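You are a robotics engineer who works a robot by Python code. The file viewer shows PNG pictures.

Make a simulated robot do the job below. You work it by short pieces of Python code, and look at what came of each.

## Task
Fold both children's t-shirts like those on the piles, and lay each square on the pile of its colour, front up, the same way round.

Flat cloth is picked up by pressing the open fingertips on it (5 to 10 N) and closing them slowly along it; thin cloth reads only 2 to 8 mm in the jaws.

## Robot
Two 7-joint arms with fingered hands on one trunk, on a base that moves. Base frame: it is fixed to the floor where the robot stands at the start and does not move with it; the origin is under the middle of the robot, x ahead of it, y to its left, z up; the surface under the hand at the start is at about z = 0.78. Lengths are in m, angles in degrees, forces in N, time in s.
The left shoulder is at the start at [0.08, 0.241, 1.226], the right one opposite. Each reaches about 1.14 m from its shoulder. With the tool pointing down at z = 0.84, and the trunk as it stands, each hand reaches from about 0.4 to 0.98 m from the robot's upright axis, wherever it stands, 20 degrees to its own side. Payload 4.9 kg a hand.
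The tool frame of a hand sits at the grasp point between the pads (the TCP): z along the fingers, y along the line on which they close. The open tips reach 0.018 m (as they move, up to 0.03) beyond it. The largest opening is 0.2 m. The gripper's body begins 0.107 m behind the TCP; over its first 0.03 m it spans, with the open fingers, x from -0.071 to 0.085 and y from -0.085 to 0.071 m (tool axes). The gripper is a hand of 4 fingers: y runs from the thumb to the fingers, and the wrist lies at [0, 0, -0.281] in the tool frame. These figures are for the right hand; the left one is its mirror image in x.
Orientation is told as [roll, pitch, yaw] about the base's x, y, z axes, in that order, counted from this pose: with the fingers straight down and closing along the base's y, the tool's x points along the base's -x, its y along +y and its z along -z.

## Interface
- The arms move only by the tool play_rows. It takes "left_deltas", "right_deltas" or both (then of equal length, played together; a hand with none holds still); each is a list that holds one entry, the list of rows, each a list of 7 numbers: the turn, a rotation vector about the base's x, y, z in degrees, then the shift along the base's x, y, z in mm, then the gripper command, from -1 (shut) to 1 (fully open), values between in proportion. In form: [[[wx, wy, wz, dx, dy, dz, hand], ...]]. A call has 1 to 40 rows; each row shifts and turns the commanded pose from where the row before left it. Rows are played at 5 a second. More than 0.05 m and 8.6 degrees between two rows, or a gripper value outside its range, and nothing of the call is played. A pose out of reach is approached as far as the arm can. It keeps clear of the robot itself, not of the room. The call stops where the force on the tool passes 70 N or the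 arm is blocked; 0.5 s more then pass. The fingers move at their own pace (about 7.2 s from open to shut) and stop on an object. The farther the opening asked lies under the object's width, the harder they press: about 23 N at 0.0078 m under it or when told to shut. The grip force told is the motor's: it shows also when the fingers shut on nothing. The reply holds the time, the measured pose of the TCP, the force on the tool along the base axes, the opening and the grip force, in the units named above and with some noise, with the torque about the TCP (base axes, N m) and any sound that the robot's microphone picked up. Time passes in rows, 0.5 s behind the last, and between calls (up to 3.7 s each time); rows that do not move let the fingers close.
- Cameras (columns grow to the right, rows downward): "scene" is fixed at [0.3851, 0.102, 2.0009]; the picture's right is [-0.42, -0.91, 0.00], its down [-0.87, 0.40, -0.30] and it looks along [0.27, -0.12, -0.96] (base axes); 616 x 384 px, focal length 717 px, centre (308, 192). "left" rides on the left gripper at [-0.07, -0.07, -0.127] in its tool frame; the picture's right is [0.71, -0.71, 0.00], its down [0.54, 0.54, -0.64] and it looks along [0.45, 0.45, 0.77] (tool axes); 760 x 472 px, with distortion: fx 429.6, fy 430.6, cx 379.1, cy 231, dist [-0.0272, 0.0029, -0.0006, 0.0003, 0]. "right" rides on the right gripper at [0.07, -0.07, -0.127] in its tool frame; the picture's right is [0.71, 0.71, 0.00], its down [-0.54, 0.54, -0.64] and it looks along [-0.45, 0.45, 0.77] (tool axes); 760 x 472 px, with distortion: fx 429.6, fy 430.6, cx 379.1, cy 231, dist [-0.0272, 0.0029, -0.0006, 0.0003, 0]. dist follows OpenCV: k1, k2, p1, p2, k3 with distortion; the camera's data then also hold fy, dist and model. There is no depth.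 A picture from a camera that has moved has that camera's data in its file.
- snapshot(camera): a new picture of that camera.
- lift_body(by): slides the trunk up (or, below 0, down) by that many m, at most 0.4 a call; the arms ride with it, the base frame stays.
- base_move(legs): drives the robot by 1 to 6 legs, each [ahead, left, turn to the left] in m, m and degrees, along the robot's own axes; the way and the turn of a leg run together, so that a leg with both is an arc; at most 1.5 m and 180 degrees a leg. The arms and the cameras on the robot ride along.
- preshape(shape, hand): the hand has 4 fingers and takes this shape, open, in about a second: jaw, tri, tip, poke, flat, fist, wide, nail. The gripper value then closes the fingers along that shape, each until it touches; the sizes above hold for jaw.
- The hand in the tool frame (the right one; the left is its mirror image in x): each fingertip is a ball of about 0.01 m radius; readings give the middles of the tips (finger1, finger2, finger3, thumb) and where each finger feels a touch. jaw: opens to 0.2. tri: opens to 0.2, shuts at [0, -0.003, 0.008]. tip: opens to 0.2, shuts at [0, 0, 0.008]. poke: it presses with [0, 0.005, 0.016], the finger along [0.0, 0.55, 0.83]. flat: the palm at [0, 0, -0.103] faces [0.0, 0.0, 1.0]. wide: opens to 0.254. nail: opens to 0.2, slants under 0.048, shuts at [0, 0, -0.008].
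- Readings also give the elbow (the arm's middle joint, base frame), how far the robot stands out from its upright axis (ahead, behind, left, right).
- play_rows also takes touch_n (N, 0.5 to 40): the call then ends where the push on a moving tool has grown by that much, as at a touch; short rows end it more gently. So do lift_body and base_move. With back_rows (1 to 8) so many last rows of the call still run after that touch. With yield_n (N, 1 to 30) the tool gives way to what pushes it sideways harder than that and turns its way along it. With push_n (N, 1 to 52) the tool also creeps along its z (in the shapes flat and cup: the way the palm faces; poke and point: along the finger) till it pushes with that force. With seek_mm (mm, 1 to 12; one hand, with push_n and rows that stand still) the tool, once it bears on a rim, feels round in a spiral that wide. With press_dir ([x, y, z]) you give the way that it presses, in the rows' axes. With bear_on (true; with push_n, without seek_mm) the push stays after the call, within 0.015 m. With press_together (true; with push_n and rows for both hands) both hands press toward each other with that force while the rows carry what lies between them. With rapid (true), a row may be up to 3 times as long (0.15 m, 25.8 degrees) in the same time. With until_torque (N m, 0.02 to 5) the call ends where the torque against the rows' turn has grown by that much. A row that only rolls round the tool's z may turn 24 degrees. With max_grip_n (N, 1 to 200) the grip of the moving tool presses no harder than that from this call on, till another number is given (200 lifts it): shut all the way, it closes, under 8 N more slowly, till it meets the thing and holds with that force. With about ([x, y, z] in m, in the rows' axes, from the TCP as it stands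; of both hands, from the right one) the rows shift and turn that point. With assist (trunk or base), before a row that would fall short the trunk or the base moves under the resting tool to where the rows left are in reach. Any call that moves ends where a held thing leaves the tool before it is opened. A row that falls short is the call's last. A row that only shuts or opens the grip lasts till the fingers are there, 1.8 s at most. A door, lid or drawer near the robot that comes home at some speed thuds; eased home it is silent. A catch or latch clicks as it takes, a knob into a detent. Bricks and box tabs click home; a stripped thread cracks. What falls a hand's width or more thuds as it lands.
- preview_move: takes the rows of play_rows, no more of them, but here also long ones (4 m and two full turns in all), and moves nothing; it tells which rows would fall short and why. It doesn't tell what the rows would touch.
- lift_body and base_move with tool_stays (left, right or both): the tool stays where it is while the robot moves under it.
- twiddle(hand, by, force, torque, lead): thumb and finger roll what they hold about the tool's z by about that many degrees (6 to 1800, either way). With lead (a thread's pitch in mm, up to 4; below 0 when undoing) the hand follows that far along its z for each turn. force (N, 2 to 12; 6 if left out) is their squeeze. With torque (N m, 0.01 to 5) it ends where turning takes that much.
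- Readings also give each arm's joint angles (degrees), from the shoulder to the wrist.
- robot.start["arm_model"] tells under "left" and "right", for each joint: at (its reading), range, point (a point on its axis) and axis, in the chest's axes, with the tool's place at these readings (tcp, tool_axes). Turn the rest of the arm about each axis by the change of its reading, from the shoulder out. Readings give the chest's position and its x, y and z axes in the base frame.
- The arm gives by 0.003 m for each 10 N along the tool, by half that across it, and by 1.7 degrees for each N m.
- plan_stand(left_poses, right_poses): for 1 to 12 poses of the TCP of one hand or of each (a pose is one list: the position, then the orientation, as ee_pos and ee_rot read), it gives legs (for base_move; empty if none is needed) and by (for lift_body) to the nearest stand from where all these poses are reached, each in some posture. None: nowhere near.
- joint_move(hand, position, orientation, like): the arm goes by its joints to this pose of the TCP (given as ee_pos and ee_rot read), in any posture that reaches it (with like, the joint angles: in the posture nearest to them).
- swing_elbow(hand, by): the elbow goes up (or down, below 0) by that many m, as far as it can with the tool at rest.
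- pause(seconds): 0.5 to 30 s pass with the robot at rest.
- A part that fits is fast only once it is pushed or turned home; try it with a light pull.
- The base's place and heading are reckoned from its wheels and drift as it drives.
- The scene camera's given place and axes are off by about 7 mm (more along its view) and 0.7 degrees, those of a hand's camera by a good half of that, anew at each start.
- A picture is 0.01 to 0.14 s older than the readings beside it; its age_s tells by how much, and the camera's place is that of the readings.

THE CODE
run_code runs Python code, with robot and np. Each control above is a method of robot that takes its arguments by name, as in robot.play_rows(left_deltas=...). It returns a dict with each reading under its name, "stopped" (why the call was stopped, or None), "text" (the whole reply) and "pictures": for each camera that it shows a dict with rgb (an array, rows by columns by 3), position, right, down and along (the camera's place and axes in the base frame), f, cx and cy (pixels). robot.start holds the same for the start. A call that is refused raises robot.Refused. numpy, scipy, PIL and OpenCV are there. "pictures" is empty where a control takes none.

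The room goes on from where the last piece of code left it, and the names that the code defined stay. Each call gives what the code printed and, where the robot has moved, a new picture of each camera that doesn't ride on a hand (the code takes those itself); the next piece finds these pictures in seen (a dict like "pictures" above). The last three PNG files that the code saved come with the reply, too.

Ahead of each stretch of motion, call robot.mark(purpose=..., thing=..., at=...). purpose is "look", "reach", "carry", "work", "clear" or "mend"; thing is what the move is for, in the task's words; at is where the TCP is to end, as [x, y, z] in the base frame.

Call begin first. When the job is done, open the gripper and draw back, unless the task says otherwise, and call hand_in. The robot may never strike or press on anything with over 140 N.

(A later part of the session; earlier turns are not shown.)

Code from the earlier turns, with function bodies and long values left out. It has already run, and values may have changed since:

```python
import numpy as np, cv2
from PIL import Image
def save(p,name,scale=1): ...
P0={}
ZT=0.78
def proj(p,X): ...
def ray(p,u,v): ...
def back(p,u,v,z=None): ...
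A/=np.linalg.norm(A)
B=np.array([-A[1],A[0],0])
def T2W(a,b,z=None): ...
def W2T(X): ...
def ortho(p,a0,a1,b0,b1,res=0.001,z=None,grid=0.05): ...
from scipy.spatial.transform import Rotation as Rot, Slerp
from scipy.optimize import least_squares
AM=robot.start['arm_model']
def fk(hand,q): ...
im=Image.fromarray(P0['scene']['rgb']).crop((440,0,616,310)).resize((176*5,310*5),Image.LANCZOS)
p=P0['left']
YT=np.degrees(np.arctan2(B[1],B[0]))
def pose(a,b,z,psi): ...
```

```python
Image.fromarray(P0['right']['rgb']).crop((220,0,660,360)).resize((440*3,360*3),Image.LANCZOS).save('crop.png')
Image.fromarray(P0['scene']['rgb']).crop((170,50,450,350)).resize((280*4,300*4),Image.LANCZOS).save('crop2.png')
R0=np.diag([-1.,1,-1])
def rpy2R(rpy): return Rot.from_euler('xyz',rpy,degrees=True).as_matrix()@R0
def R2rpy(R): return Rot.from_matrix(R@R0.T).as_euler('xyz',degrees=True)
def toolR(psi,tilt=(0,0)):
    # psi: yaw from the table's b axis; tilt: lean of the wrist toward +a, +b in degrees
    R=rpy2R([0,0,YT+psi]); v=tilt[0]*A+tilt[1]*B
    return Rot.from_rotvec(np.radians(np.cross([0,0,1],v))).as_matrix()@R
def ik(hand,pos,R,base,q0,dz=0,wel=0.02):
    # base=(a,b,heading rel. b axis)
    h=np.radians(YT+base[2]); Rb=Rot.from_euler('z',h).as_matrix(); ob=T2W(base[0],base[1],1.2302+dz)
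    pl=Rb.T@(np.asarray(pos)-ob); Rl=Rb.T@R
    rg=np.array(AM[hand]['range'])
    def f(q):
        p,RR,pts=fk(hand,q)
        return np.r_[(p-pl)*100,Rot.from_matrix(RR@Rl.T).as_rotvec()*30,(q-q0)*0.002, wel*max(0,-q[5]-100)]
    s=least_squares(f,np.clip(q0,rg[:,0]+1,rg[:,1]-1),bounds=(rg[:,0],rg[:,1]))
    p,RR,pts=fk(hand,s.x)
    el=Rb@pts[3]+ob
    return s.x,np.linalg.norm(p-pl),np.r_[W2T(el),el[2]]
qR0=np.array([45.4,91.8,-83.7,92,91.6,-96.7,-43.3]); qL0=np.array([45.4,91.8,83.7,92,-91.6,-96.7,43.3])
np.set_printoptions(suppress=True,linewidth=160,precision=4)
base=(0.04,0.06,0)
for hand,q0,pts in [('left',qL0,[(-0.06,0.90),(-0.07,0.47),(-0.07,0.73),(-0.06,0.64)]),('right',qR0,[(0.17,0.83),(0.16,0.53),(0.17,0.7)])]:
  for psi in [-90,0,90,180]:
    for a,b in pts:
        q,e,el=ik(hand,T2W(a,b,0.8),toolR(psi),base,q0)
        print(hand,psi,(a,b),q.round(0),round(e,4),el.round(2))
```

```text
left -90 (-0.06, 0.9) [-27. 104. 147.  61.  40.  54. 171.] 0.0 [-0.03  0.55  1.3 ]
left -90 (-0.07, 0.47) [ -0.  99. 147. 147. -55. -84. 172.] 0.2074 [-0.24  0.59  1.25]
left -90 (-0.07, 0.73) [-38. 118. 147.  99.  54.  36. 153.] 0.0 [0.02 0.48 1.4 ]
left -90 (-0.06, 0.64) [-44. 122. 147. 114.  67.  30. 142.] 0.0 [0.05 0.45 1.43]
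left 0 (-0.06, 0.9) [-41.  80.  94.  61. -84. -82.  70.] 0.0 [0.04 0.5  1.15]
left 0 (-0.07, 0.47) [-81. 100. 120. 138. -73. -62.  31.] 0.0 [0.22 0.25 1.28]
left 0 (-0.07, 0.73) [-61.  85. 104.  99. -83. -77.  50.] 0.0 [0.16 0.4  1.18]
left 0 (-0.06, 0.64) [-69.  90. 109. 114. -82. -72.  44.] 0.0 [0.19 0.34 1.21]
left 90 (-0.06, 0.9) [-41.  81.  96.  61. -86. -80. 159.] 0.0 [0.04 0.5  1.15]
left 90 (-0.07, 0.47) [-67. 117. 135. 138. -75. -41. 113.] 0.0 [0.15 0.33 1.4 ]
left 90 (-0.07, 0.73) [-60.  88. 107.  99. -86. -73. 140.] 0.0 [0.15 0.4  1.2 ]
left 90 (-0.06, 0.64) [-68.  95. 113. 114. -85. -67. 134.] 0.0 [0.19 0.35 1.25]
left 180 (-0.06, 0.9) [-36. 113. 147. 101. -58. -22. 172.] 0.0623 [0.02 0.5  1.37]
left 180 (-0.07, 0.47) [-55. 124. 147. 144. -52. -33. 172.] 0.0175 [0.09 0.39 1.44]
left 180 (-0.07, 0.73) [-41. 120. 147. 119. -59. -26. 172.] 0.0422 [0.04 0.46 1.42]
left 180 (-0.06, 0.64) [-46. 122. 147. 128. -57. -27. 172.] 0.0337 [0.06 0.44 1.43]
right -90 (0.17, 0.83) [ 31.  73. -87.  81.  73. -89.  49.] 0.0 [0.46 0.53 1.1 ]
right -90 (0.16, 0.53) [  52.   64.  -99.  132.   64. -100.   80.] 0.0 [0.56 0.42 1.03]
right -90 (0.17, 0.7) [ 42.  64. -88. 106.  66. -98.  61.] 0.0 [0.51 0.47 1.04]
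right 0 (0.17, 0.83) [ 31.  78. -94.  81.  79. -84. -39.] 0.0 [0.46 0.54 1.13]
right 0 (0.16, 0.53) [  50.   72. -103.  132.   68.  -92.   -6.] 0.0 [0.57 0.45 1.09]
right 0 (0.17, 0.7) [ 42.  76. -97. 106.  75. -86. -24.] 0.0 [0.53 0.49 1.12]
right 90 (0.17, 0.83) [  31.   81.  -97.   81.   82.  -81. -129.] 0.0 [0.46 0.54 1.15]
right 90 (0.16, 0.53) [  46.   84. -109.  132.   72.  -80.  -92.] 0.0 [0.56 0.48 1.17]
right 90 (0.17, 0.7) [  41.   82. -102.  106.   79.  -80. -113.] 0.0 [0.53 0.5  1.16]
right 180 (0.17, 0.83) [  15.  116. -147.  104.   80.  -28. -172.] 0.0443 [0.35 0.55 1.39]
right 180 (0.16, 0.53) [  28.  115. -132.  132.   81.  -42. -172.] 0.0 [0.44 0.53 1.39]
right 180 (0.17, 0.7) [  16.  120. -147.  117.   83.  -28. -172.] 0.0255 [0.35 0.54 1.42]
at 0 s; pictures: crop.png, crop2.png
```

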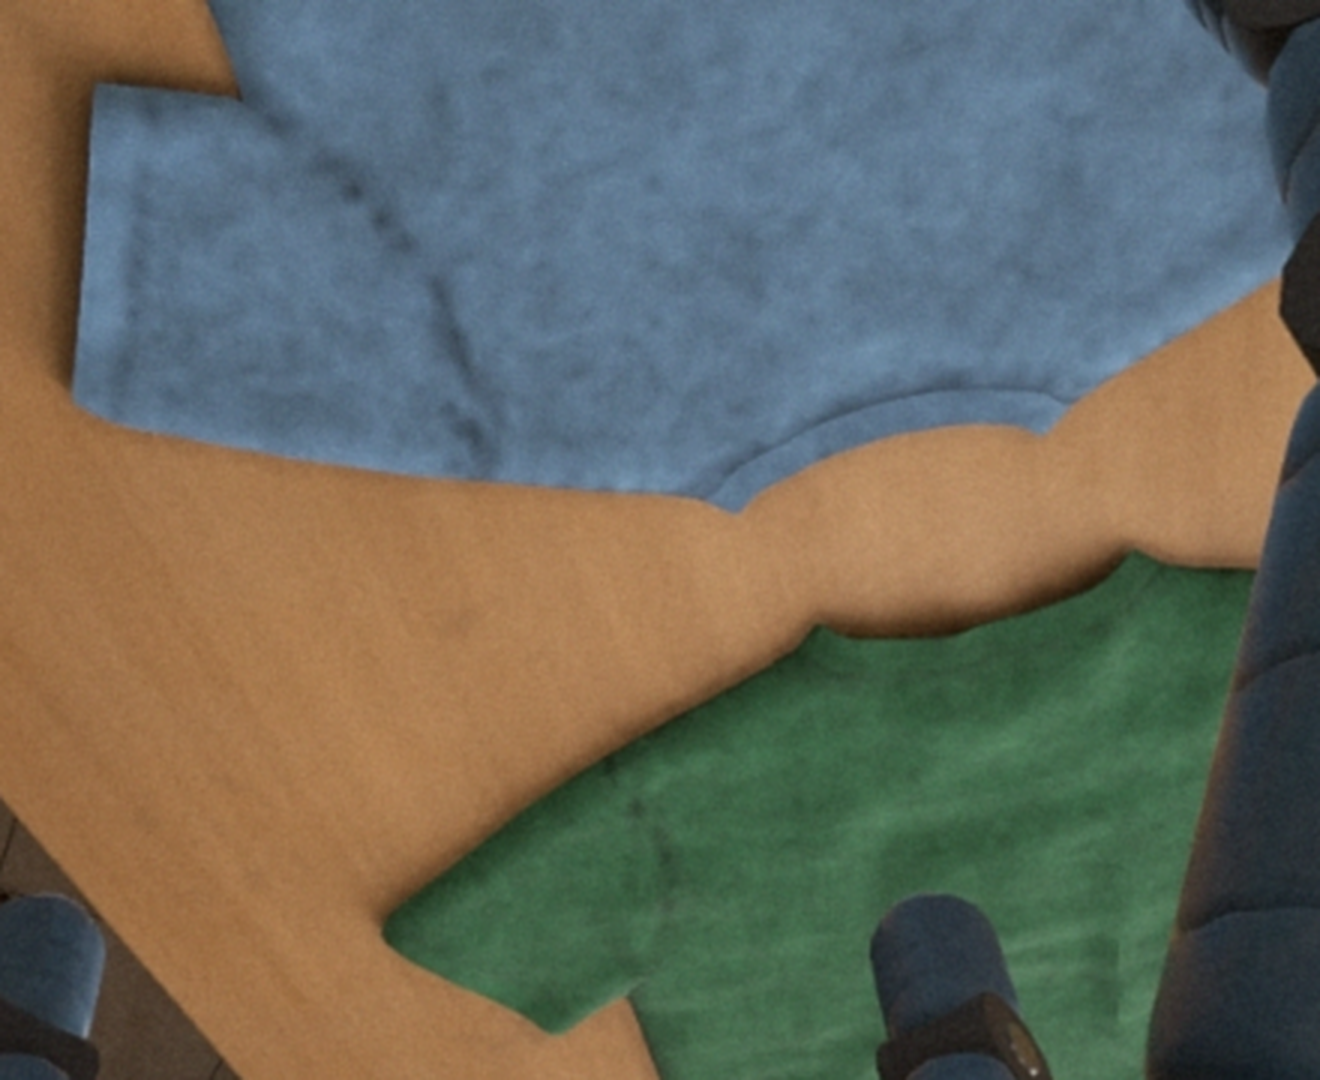

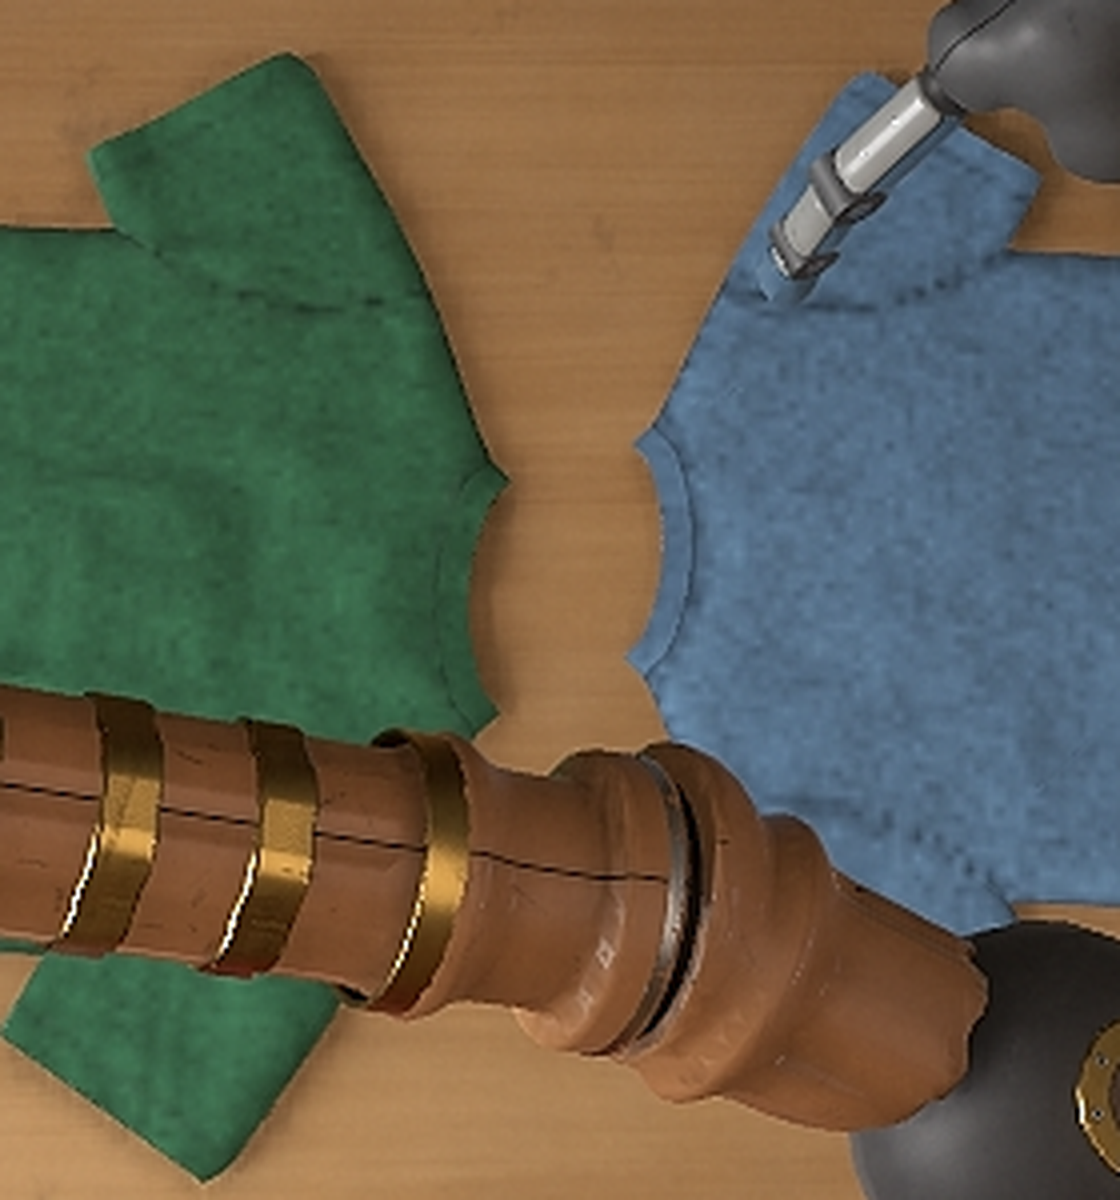

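```python
qL0=qR0.copy()
for hand,q0,pts in [('left',qL0,[(-0.06,0.90),(-0.07,0.47),(-0.07,0.73),(-0.06,0.64)])]:
  for psi in [-90,0,90,180]:
    for a,b in pts:
        q,e,el=ik(hand,T2W(a,b,0.8),toolR(psi),base,q0)
        print(hand,psi,(a,b),q.round(0),round(e,4),el.round(2))
# better ortho of blue at assumed cloth top
Image.fromarray(ortho(P0['scene'],-0.28,0.32,0.42,1.0,0.0005,z=0.788)).save('o_scene.png')
Image.fromarray(ortho(P0['right'],-0.5,0.1,0.5,1.08,0.0005,z=0.788)).save('o_right.png')
```

```text
left -90 (-0.06, 0.9) [ 18.  77. -88.  61.  77. -86.  43.] 0.0 [-0.31  0.57  1.12]
left -90 (-0.07, 0.47) [  47.   65. -104.  138.   64. -100.   92.] 0.0 [-0.48  0.45  1.02]
left -90 (-0.07, 0.73) [ 35.  67. -87.  99.  67. -97.  62.] 0.0 [-0.42  0.5   1.05]
left -90 (-0.06, 0.64) [  40.   64.  -91.  114.   66. -100.   72.] 0.0 [-0.44  0.48  1.03]
left 0 (-0.06, 0.9) [  10.  113. -147.   95.   82.  -29. -172.] 0.0549 [-0.26  0.57  1.36]
left 0 (-0.07, 0.47) [  37.   93. -116.  138.   72.  -71. -167.] 0.0 [-0.46  0.52  1.23]
left 0 (-0.07, 0.73) [  11.  119. -147.  113.   86.  -29. -172.] 0.0293 [-0.27  0.55  1.41]
left 0 (-0.06, 0.64) [  10.  122. -147.  120.   90.  -29. -172.] 0.0156 [-0.26  0.54  1.43]
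left 90 (-0.06, 0.9) [  18.   81.  -94.   61.   83.  -82. -137.] 0.0 [-0.31  0.58  1.14]
left 90 (-0.07, 0.47) [  42.   83. -111.  138.   70.  -82.  -80.] 0.0 [-0.48  0.5   1.15]
left 90 (-0.07, 0.73) [  34.   82. -100.   99.   80.  -82. -113.] 0.0 [-0.43  0.53  1.15]
left 90 (-0.06, 0.64) [  38.   82. -103.  114.   77.  -81. -102.] 0.0 [-0.45  0.52  1.15]
left 180 (-0.06, 0.9) [ 18.  79. -92.  61.  81. -83. -47.] 0.0 [-0.31  0.57  1.14]
left 180 (-0.07, 0.47) [  46.   70. -105.  138.   65.  -96.    4.] 0.0 [-0.48  0.46  1.06]
left 180 (-0.07, 0.73) [ 35.  77. -96.  99.  76. -87. -24.] 0.0 [-0.43  0.52  1.11]
left 180 (-0.06, 0.64) [ 39.  75. -98. 114.  73. -89. -14.] 0.0 [-0.45  0.5   1.1 ]
at 0 s; pictures: o_scene.png, o_right.png
```

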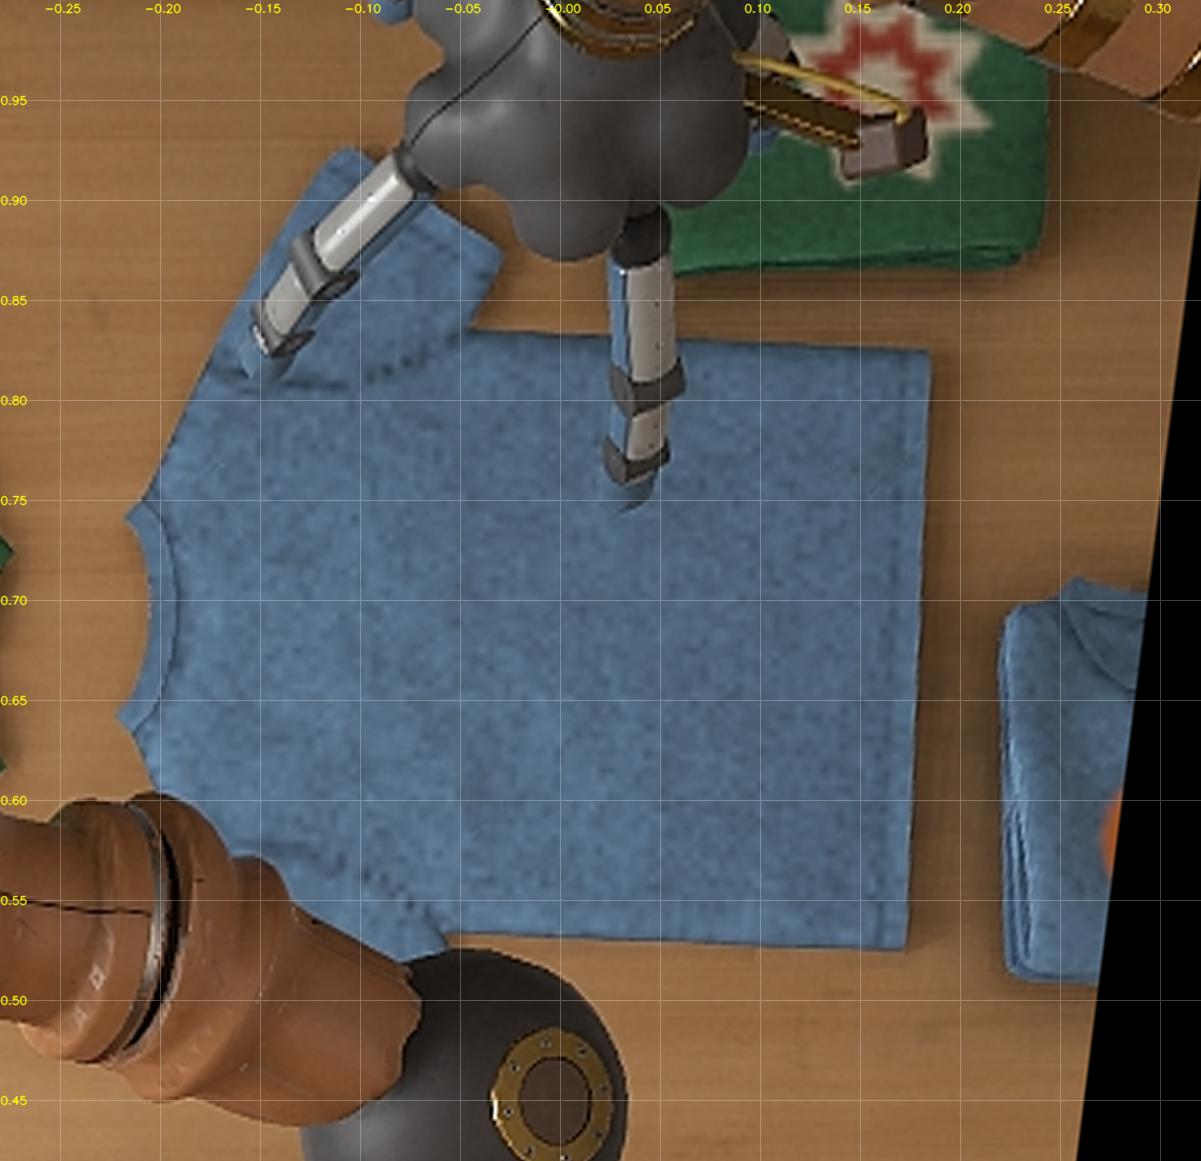

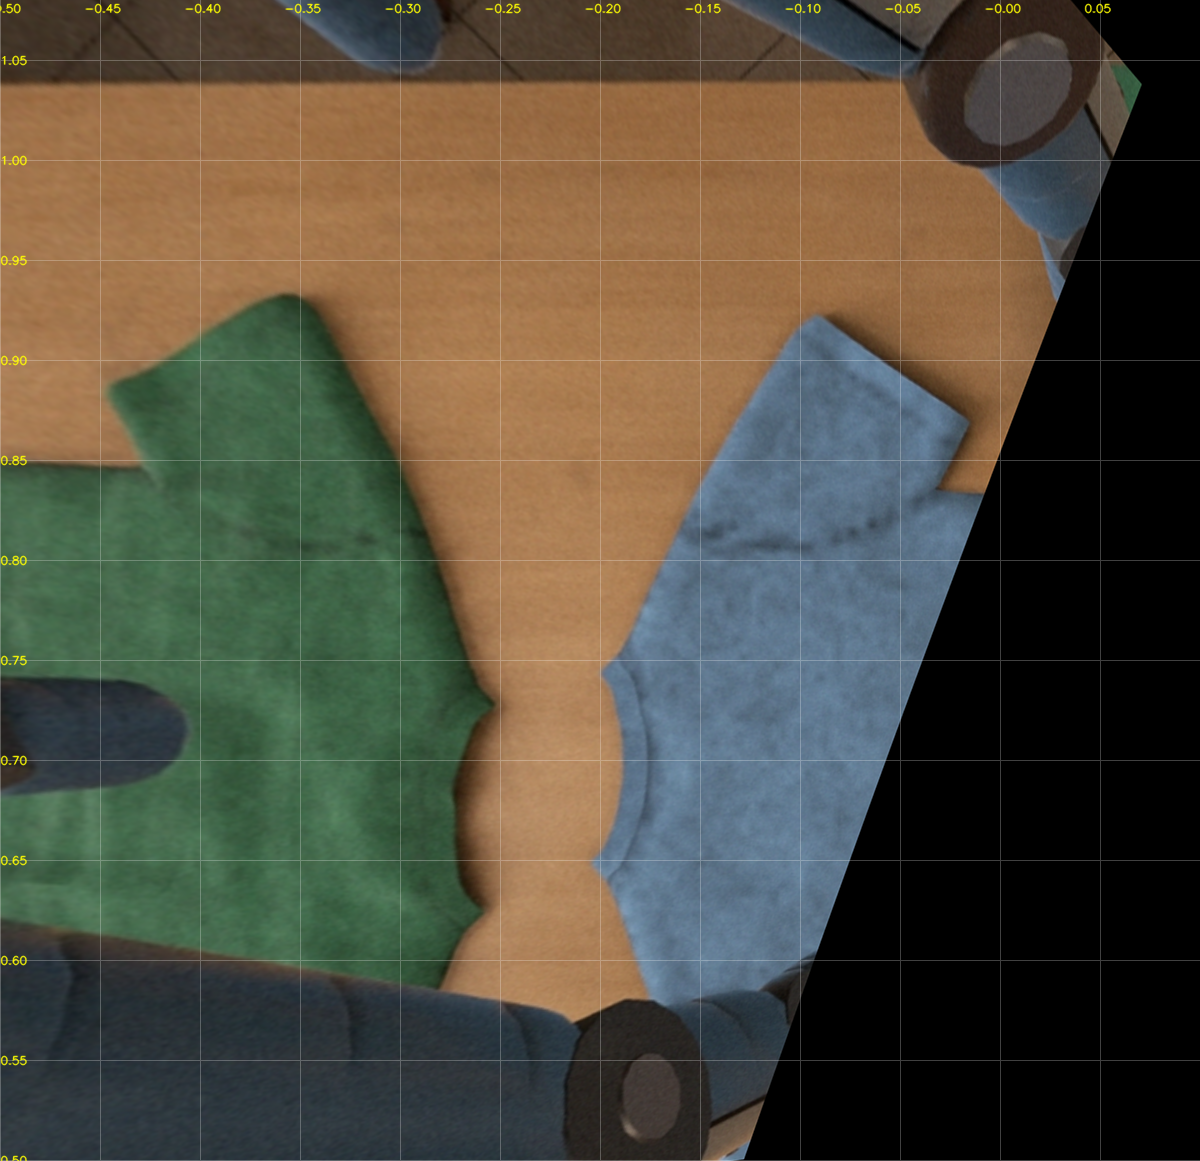

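```python
ST={}
def upd(r):
    for k,v in r.items():
        if k not in('pictures','text'): ST[k]=v
    return r
upd(robot.start)
def leg_to(a,b,hd):
    x,y,h=ST['robot x, y, heading']; th=np.radians(YT+hd-h); hr=np.radians(h)
    D=T2W(a,b)[:2]-np.array([x,y]); D=np.array([[np.cos(hr),np.sin(hr)],[-np.sin(hr),np.cos(hr)]])@D
    V=np.eye(2) if abs(th)<1e-4 else np.array([[np.sin(th)/th,-(1-np.cos(th))/th],[(1-np.cos(th))/th,np.sin(th)/th]])
    d=np.linalg.solve(V,D); return [float(d[0]),float(d[1]),float(np.degrees(th))]
def show():
    for h in ['left','right']:
        p=np.array(ST[h+'_ee_pos']); print(h,'T',W2T(p).round(4),'z',round(p[2],4),'rpy',ST[h+'_ee_rot'],'psi',round(ST[h+'_ee_rot'][2]-YT,1),'w',ST[h+'_gripper_width'],'gf',ST[h+'_grasp_force'],'F',ST[h+'_ft_force'],'q',ST[h+'_joint angles'])
    x,y,hh=ST['robot x, y, heading']; print('base',W2T([x,y]).round(4),round(hh-YT,2),'t',ST['time_s'],'stopped',ST.get('stopped'))
leg=leg_to(0.04,0.06,0); print(leg)
robot.mark(purpose="reach",thing="blue t-shirt",at=[float(v) for v in T2W(-0.06,0.89,0.80)])
r=upd(robot.base_move(legs=[leg])); print(r['text']); show()
P1={c:robot.snapshot(camera=c)['pictures'][c] for c in ['scene','left','right']}
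save(P1['scene'],'s.png',2.5); save(P1['left'],'l.png',1.5); save(P1['right'],'r.png',1.5)
```

```text
[0.048550575761625345, -0.05093189166737566, -24.589104926028583]
time_s: 2.3
left_ee_pos: [0.7133, -0.0949, 1.0753]
left_ee_rot: [0.0, -0.1, -23.9]
left_ft_force: [-1.9, 0.6, -2.0]
left_ft_torque: [-0.14, -0.37, -0.1]
left_gripper_width: 0.1999
left_grasp_force: 0.2
left_shape: jaw
left_fingertips: [[-0.1106, -0.0005, 0.0079], [-0.0007, 0.1098, 0.0086], [0.1102, -0.0002, 0.0082], [0.0002, -0.1099, 0.0084]]
left_joint angles: [-47.3, 81.7, 66.3, 110.2, -89.7, -115.1, 29.1]
left_elbow: [0.387, -0.28, 1.178]
right_ee_pos: [0.5961, -0.6054, 1.0125]
right_ee_rot: [0.0, 0.0, -24.0]
right_ft_force: [3.0, 1.9, -2.1]
right_ft_torque: [-0.52, 0.57, 0.04]
right_gripper_width: 0.1999
right_grasp_force: 0.0
right_shape: jaw
right_fingertips: [[0.1087, -0.0001, 0.0078], [0.0002, 0.1086, 0.0088], [-0.109, -0.0001, 0.0073], [-0.0005, -0.1105, 0.0078]]
right_joint angles: [46.6, 91.7, -83.3, 93.3, 91.7, -96.5, -43.1]
right_elbow: [0.199, -0.719, 1.244]
trunk travel left (down, up): [-0.243, 0.597]
robot x, y, heading: [0.0355, -0.0575, -24.0]
stands out: [0.85, 0.3, 0.36, 0.62]
chest position: [0.0403, -0.0654, 1.2311]
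chest axes: [[0.9133, -0.4072, -0.0046], [0.4072, 0.9133, 0.0042], [0.0025, -0.0057, 1.0]]
left T [-0.2117  0.6877] z 1.0753 rpy [0.0, -0.1, -23.9] psi 0.8 w 0.1999 gf 0.2 F [-1.9, 0.6, -2.0] q [-47.3, 81.7, 66.3, 110.2, -89.7, -115.1, 29.1]
right T [0.3011 0.7945] z 1.0125 rpy [0.0, 0.0, -24.0] psi 0.7 w 0.1999 gf 0.0 F [3.0, 1.9, -2.1] q [46.6, 91.7, -83.3, 93.3, 91.7, -96.5, -43.1]
base [0.0374 0.0563] 0.69 t 2.3 stopped None
at 2 s; pictures: scene, s.png, l.png, r.png
```

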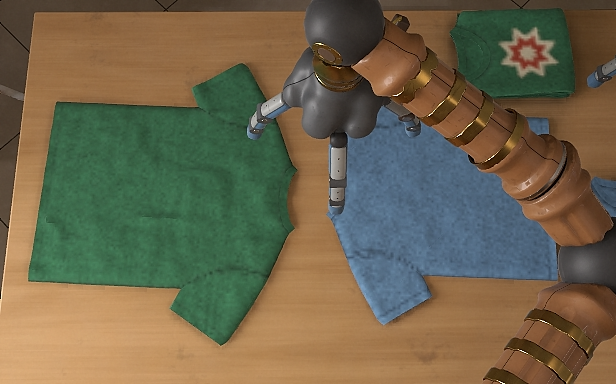

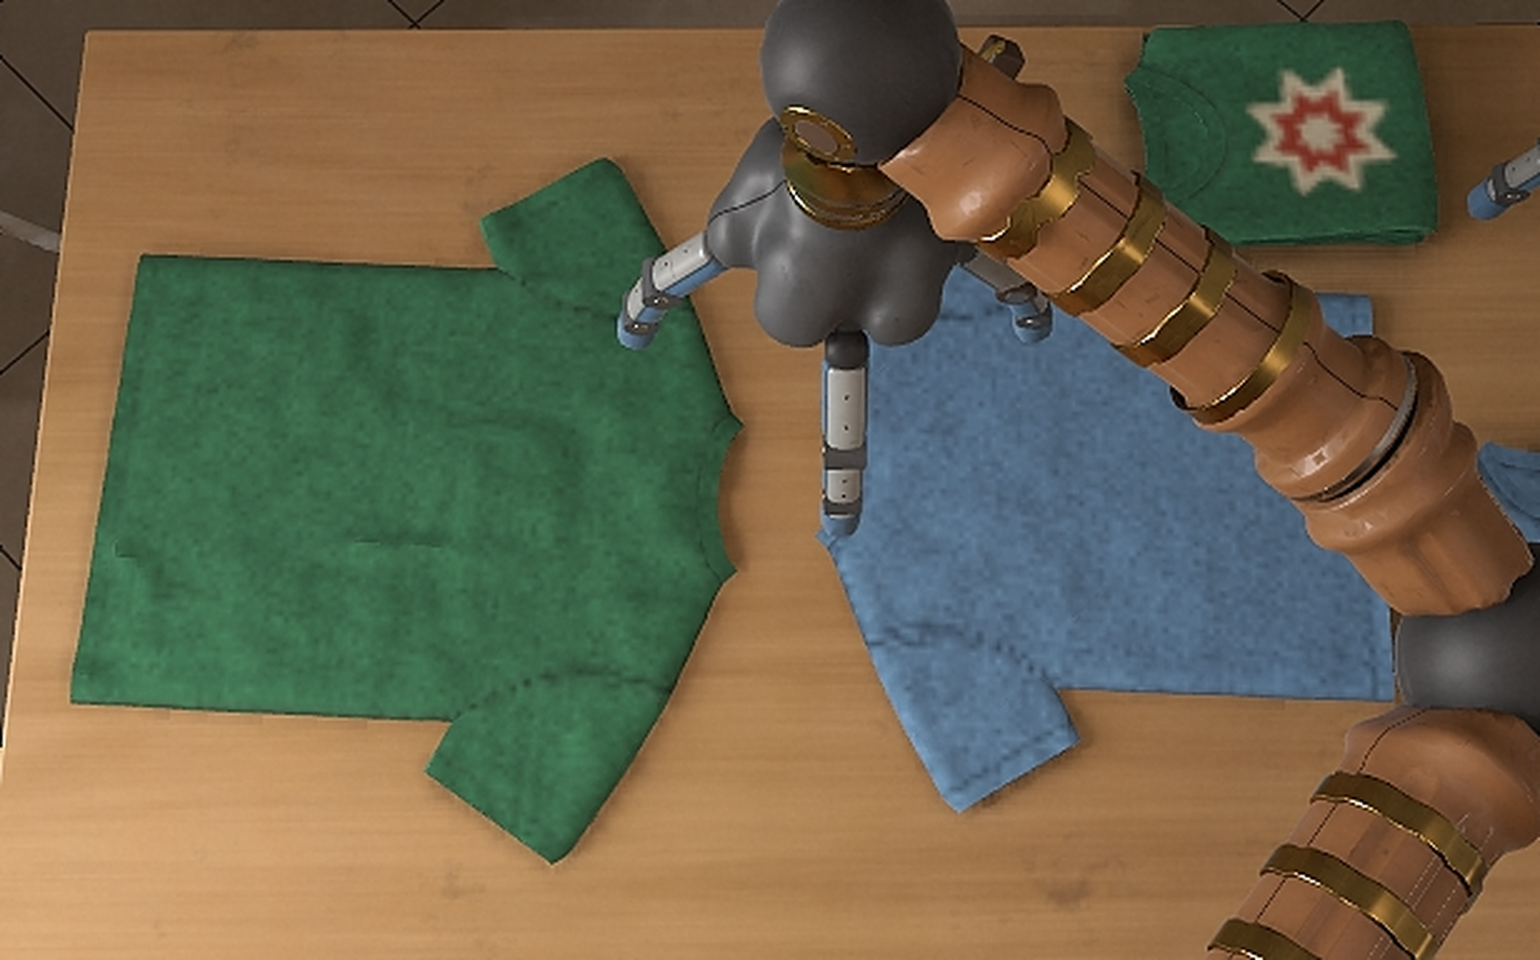

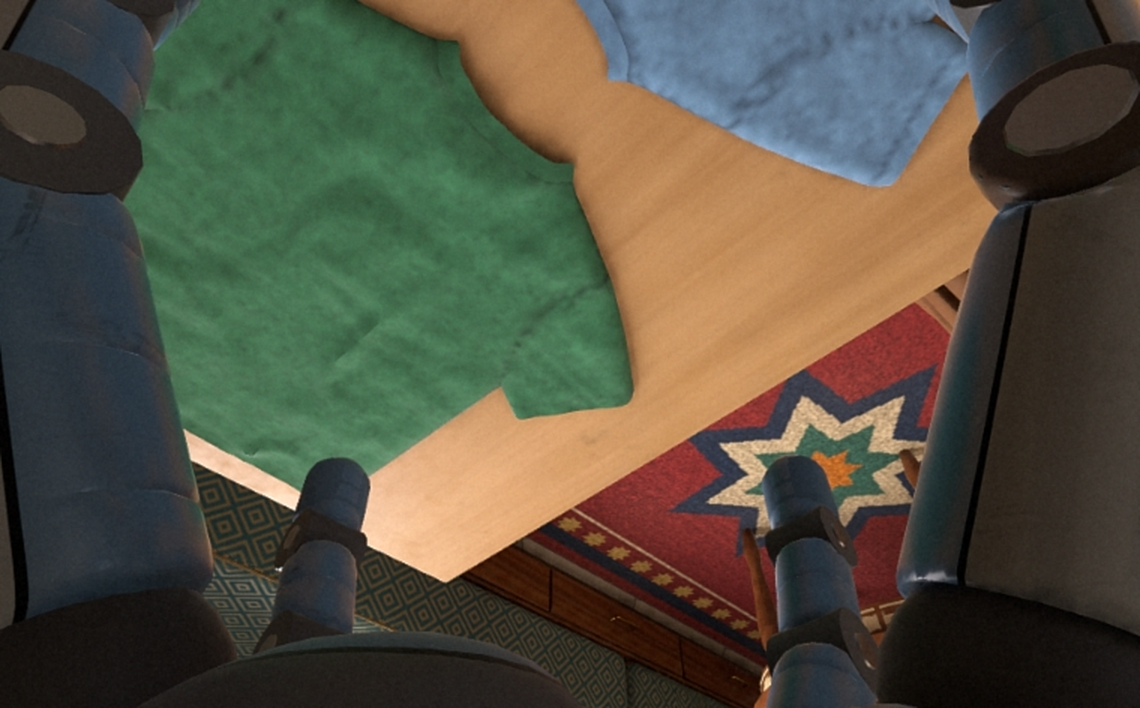

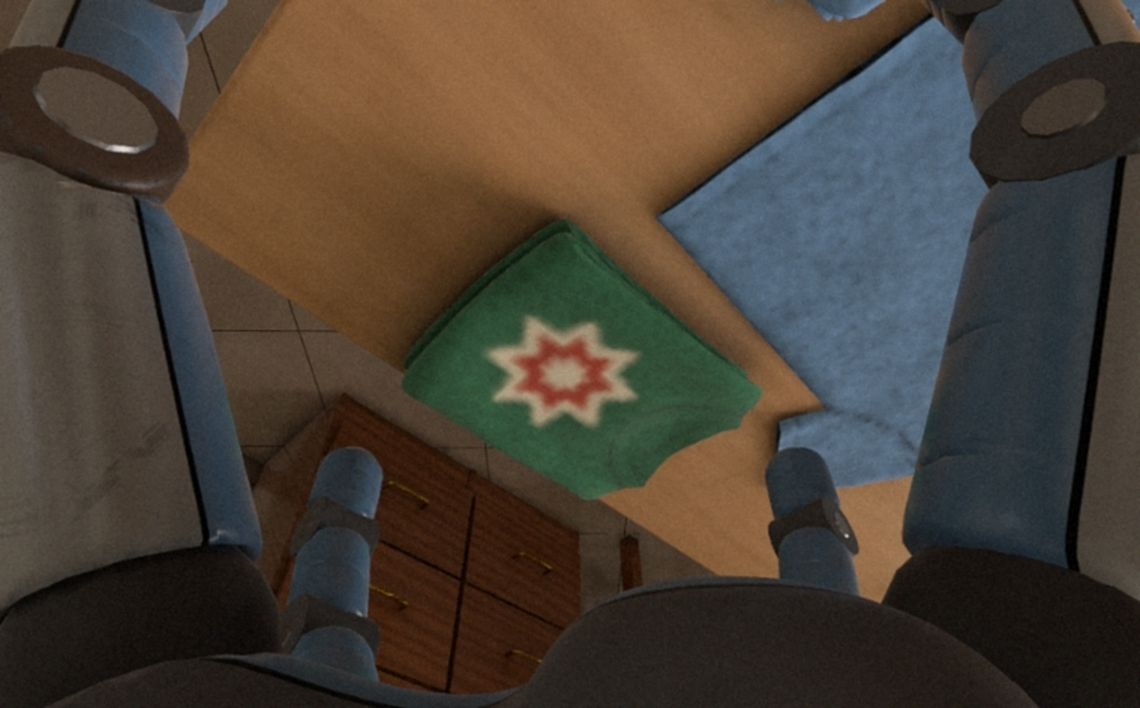

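```python
def cur(h,st=None):
    st=ST if st is None else st
    return np.array(st[h+'_ee_pos'],float), rpy2R(st[h+'_ee_rot'])
S0=dict(robot.start); S1=dict(ST)
def tipsW(h,st=None):
    st=ST if st is None else st
    p,R=cur(h,st); return p+np.array(st[h+'_fingertips'])@R.T
def overlay(p,pts,scale,rad=0.01):
    im=cv2.resize(np.ascontiguousarray(p['rgb']).astype(np.uint8),None,fx=scale,fy=scale,interpolation=cv2.INTER_CUBIC)
    for X in pts:
        uv=proj(p,X); d=(np.asarray(X)-p['position'])@p['along']
        if d<0.02: continue
        c=((uv+0.5)*scale-0.5); cv2.circle(im,(int(round(c[0])),int(round(c[1]))),int(round(rad*p['f']/d*scale)),(255,255,0),1,cv2.LINE_AA)
    return im
a=overlay(P1['left'],tipsW('left'),3)[820:1150,520:1750]; b=overlay(P1['right'],tipsW('right'),3)[820:1150,520:1750]
Image.fromarray(np.vstack([a,b])).save('c1.png')
Image.fromarray(overlay(P1['scene'],np.vstack([tipsW('left'),tipsW('right')]),4)[200:950,900:2464]).save('c2.png')
Image.fromarray(overlay(P0['scene'],np.vstack([tipsW('left',S0),tipsW('right',S0)]),2.5)).save('c3.png')
for h in ['left','right']: print(h,(proj(P1[h],tipsW(h))+0.5)*3-0.5-[520,820])
print((proj(P1['scene'],np.vstack([tipsW('left'),tipsW('right')]))+0.5)*4-0.5-[900,200])
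print((proj(P0['scene'],np.vstack([tipsW('left',S0),tipsW('right',S0)]))+0.5)*2.5-0.5)
```

```text
left [[-224.1591 -907.2556]
 [ 158.9343  157.4617]
 [1085.5172  161.0471]
 [1469.3064 -896.6047]]
right [[1450.9544 -883.6331]
 [1077.4787  149.8539]
 [ 167.0293  156.7576]
 [-216.1594 -892.9136]]
[[ 446.2843   34.9919]
 [ 139.5204  322.3363]
 [ 461.8597  621.9955]
 [ 766.1666  316.5045]
 [1832.106   388.4072]
 [1499.8443  126.7966]
 [1740.5742 -130.4651]
 [2072.702   117.7204]]
[[ 263.8338  521.7087]
 [ 136.1345  793.8738]
 [ 412.9051  901.9975]
 [ 529.6016  621.0313]
 [1179.2785  377.3286]
 [ 933.3694  294.8033]
 [1012.5467   79.5022]
 [1252.2551  155.8231]]
at 2 s; pictures: c1.png, c2.png, c3.png
```

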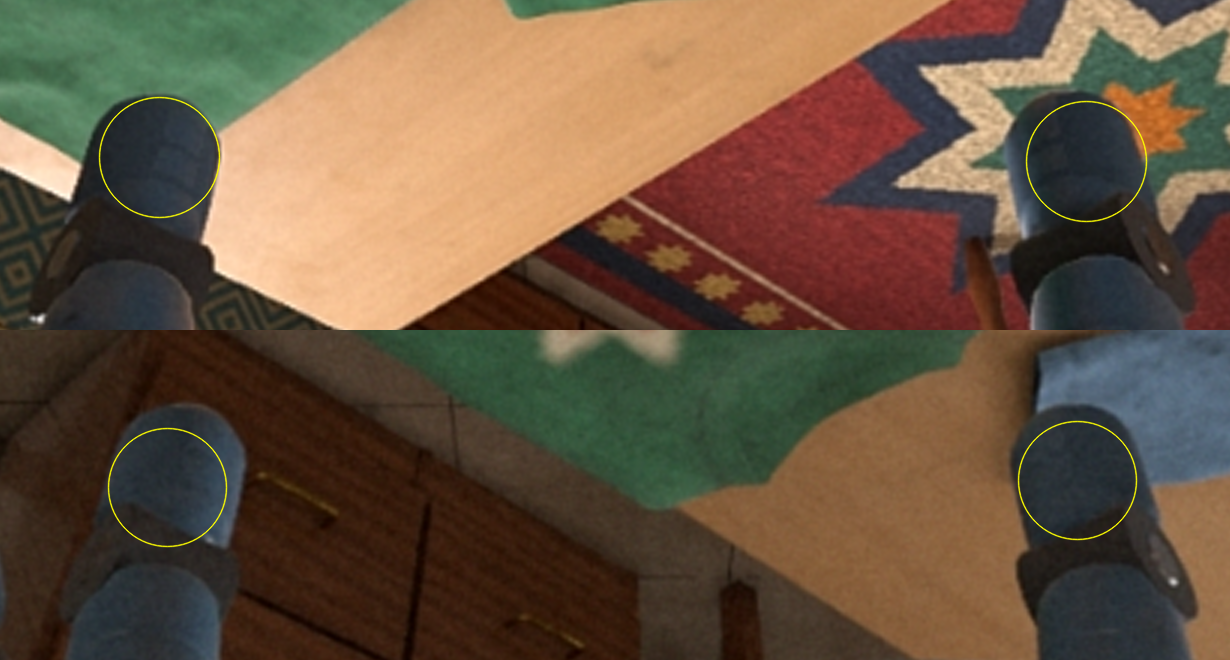

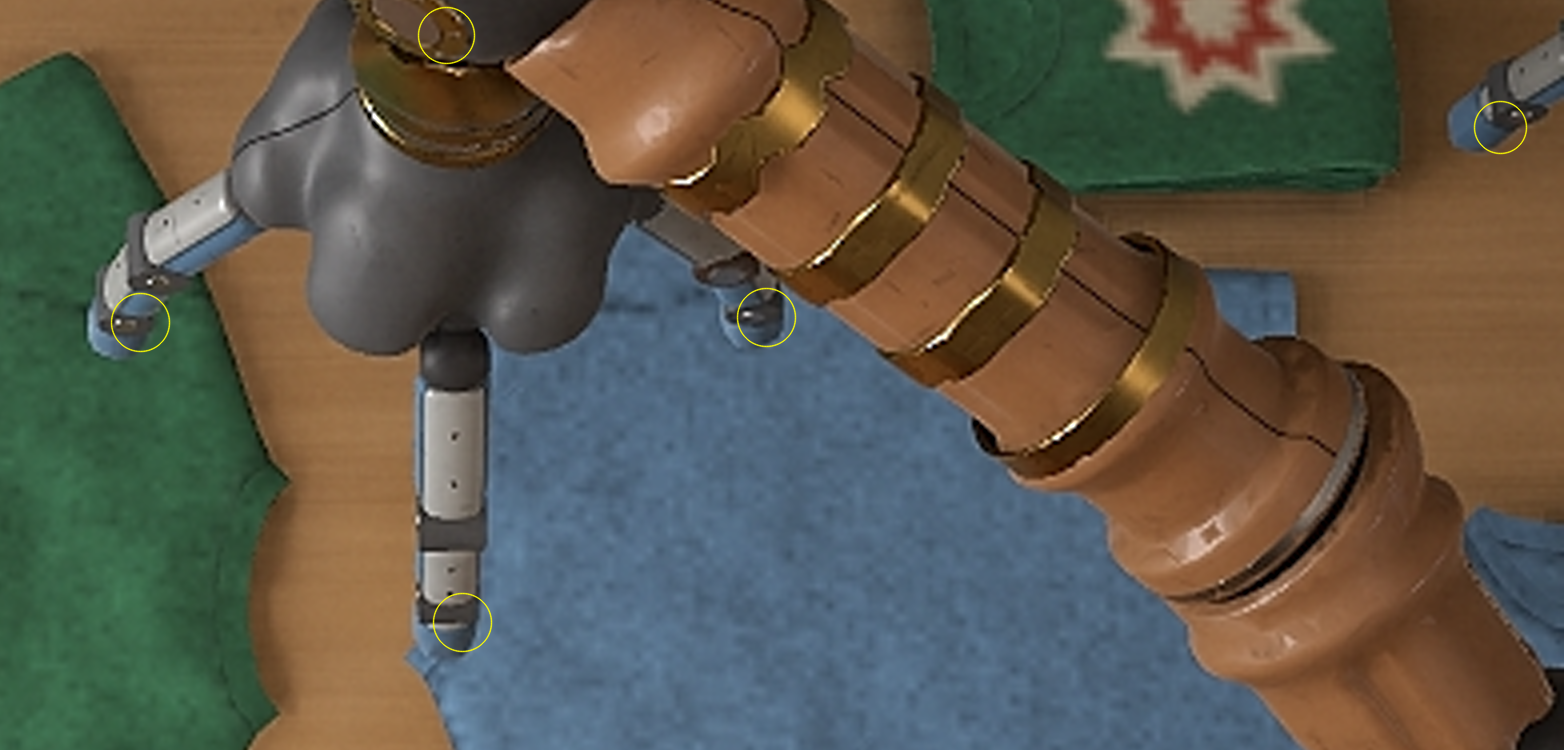

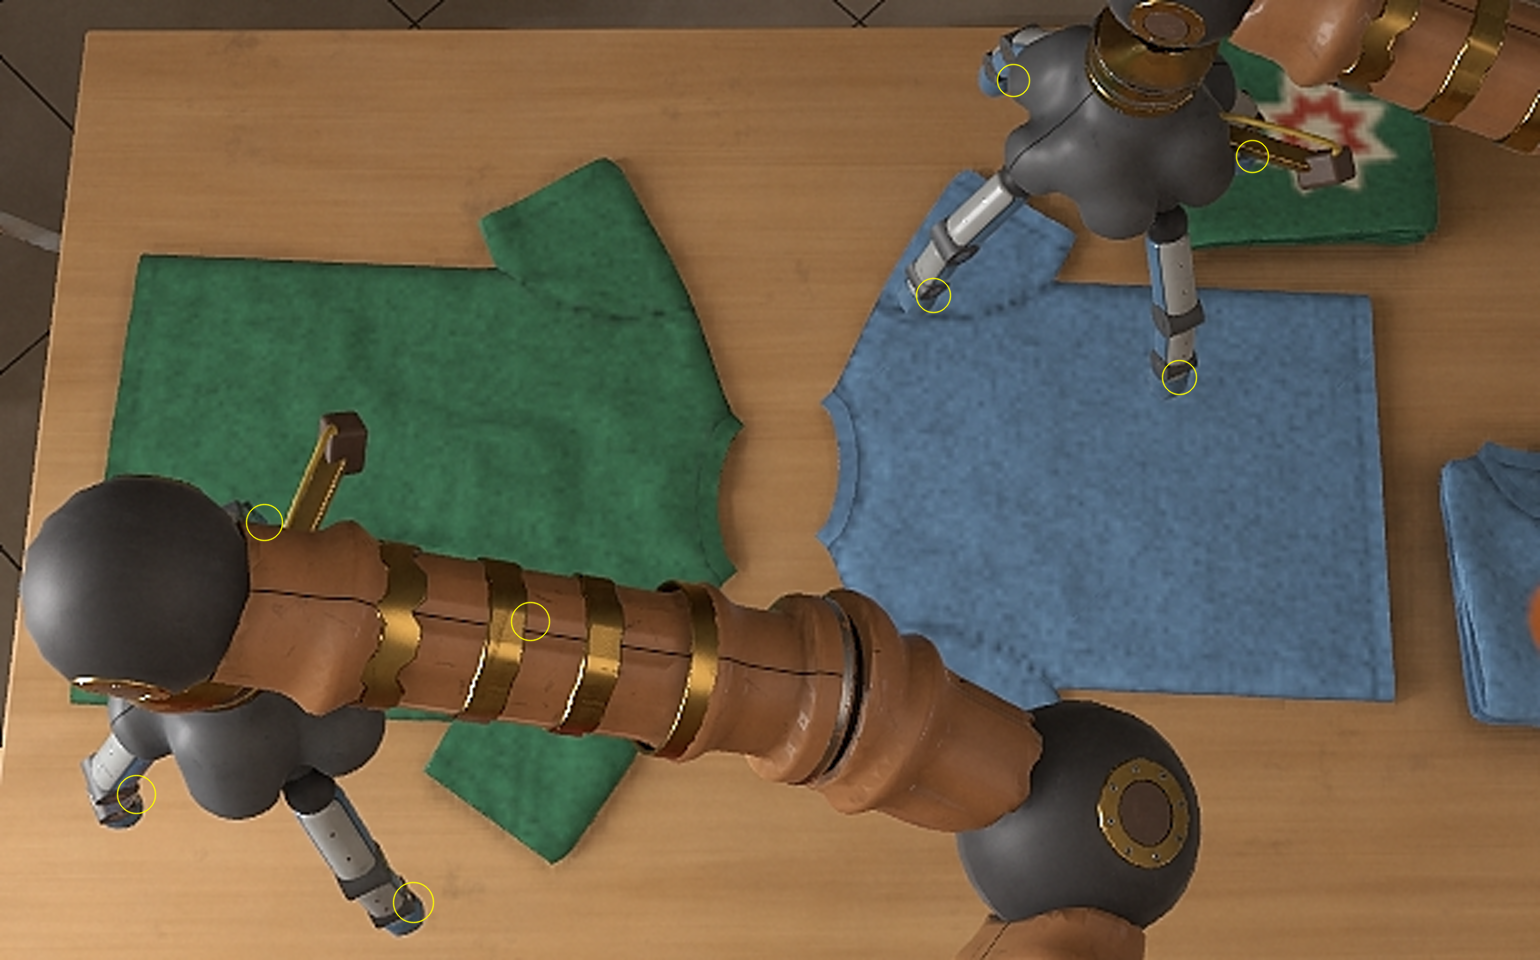

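```python
def px(x,y,s): return np.array([(x+0.5)/s-0.5,(y+0.5)/s-0.5])
obs=[]  # (picture, camkey, epoch, name or 3D, uv, sigma)
def add(p,ck,ep,d,s,sig=1.0):
    for k,v in d.items(): obs.append((p,ck,ep,k,px(*v,s),sig))
add(P0['scene'],'scene',0,dict(gFH=(141,255),gNH=(71,702),gFA=(497,268),gFSb=(481,219),gFC=(743,426),gNC=(738,571),gNSb=(425,770),gNSt=(556,864),gNA=(450,721),bFC=(821,403),bNC=(817,537),bFA=(1057,281),bFSb=(1076,238),bFH=(1371,297),bNH=(1394,701),bNSt=(958,812),bNSb=(1080,740),bNA=(1057,688),star=(1320,130),bFSt=(970,169),gFSt=(607,157),pFC=(1124,84),pFcorner=(1149,30),pFfold=(1405,21),pNfold=(1437,226)),2.5,0.7)
add(P0['left'],'left',0,dict(gNH=(178,74),gNSt=(727,52),gNSb=(560,3),tNL=(301,315)),1.5,1.5)
add(P1['left'],'left',1,dict(gFC=(459,41),gNC=(573,164),bNC=(608,79),gNA=(501,387),gNSb=(521,419),gNSt=(631,403),bNSt=(889,186),tNL=(447,582)),1.5,1.5)
add(P0['right'],'right',0,dict(bFA=(451,49),bFSb=(377,42),bFC=(696,255),bNC=(853,216),gFC=(740,312),gNC=(896,276),gFSb=(610,516),gFA=(645,497),bFSt=(366,200),gFSt=(522,465)),1.5,1.5)
add(P1['right'],'right',1,dict(bFH=(659,216),bFA=(822,407),bFSb=(779,422),star=(563,372),pFC=(643,487),pFcorner=(591,499),pFfold=(402,380),pNfold=(568,230)),1.5,1.5)
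fix=[]
tl=tipsW('left',S1); tr=tipsW('right',S1); tl0=tipsW('left',S0); tr0=tipsW('right',S0)
fix+=[(P1['left'],'left',None,tl[1],px(155+520,157+820,3),1.0),(P1['left'],'left',None,tl[2],px(1070+520,155+820,3),1.0),
      (P1['right'],'right',None,tr[1],px(1075+520,138+820,3),1.0),(P1['right'],'right',None,tr[2],px(181+520,138+820,3),1.0)]
fix+=[(P1['scene'],'scene',1,tl[1],px(116+900,329+200,4),1.0),(P1['scene'],'scene',1,tl[2],px(446+900,629+200,4),1.0),(P1['scene'],'scene',1,tl[3],px(751+900,320+200,4),1.0),(P1['scene'],'scene',1,tr[1],px(1475+900,125+200,4),1.0)]
fix+=[(P0['scene'],'scene',0,tl0[1],px(119,808,2.5),1.5),(P0['scene'],'scene',0,tl0[2],px(403,914,2.5),1.0),(P0['scene'],'scene',0,tr0[0],px(1169,381,2.5),1.0),(P0['scene'],'scene',0,tr0[1],px(917,298,2.5),1.0),(P0['scene'],'scene',0,tr0[2],px(996,79,2.5),1.0)]
names=sorted(set(o[3] for o in obs))
def corr(p,c):
    M=np.array([p['right'],p['down'],p['along']],float); U,_,Vt=np.linalg.svd(M); M=U@Vt
    q=dict(p); q['position']=np.asarray(p['position'])+c[:3]@M
    M2=Rot.from_rotvec(c[3:6]).as_matrix().T@M
    q['right'],q['down'],q['along']=M2; return q
def drift(X,d,inv=False):  # told -> true
    c=T2W(0.04,0.06,0); R=Rot.from_euler('z',d[2]).as_matrix(); t=np.array([d[0],d[1],0])
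    return (X-c-t)@R+c if inv else (X-c)@R.T+c+t
ci={'scene':0,'left':6,'right':12}
x0=np.zeros(22+3*len(names)); x0[21]=0.786
for i,n in enumerate(names):
    o=[o for o in obs if o[3]==n][0]; x0[22+3*i:25+3*i]=back(o[0],*o[4],0.786)
def res(x):
    r=[]; d=x[18:21]
    for p,ck,ep,n,uv,s in obs:
        X=x[22+3*names.index(n):][:3]
        if ep==1 and ck!='scene': X=drift(X,d,True)
        r+=list((proj(corr(p,x[ci[ck]:ci[ck]+6]),X)-uv)/s)
    for p,ck,ep,X,uv,s in fix:
        if ep==1: X=drift(X,d)
        r+=list((proj(corr(p,x[ci[ck]:ci[ck]+6]),X)-uv)/s)
    r+=list(x[0:6]/np.array([.005,.005,.01,.008,.008,.008]))+list(x[6:12]/np.array([.003]*3+[.005]*3))+list(x[12:18]/np.array([.003]*3+[.005]*3))+list(d/np.array([.003,.003,.005]))
    for i,n in enumerate(names):
        if n[0] in 'gb': r.append((x[24+3*i]-x[21])/0.003)
    return np.array(r)
s=least_squares(res,x0,loss='soft_l1',x_scale=0.01); X=s.x
print(np.sqrt(np.mean(s.fun**2)),X[:22].round(4))
PT={n:X[22+3*i:25+3*i] for i,n in enumerate(names)}
for n in names: print(n,W2T(PT[n]).round(4),PT[n][2].round(4))
CAL={k:X[v:v+6].copy() for k,v in ci.items()}
Image.fromarray(ortho(corr(P1['scene'],CAL['scene']),-0.02,0.32,0.8,1.1,0.0004,z=PT['star'][2])).save('o1.png')
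Image.fromarray(ortho(corr(P1['right'],CAL['right']),-0.02,0.32,0.8,1.1,0.0004,z=PT['star'][2])).save('o2.png')
Image.fromarray(ortho(corr(P0['scene'],CAL['scene']),0.1,0.4,0.45,0.75,0.0004,z=PT['star'][2])).save('o3.png')
```

```text
0.5900907997730839 [ 0.0022 -0.0066  0.0052 -0.0031  0.005   0.0082  0.0025  0.0005 -0.0024  0.0023 -0.0022  0.0066  0.0006  0.001  -0.0039 -0.004  -0.0073 -0.0021  0.0009
 -0.0002 -0.0021  0.7802]
bFA [-0.0329  0.8409] 0.7784
bFC [-0.2077  0.747 ] 0.7777
bFH [0.1963 0.825 ] 0.7818
bFSb [-0.0165  0.8747] 0.7813
bFSt [-0.0936  0.9306] 0.7814
bNA [-0.0497  0.5371] 0.7802
bNC [-0.2129  0.6466] 0.7785
bNH [0.1809 0.526 ] 0.7802
bNSb [-0.036   0.5012] 0.7802
bNSt [-0.1208  0.4532] 0.7808
gFA [-0.4451  0.8527] 0.7805
gFC [-0.2639  0.7291] 0.7789
gFH [-0.7084  0.8659] 0.7802
gFSb [-0.4584  0.8916] 0.7822
gFSt [-0.3657  0.9427] 0.7798
gNA [-0.4651  0.5178] 0.78
gNC [-0.2689  0.6224] 0.7795
gNH [-0.7252  0.5337] 0.7796
gNSb [-0.4803  0.4844] 0.7824
gNSt [-0.3917  0.4216] 0.7805
pFC [0.0215 0.9877] 0.8071
pFcorner [0.0424 1.03  ] 0.8105
pFfold [0.236  1.0358] 0.8088
pNfold [0.2395 0.8638] 0.8109
star [0.1623 0.9445] 0.8112
tNL [-0.7706  0.339 ] 0.7724
at 2 s; pictures: o1.png, o2.png, o3.png
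```

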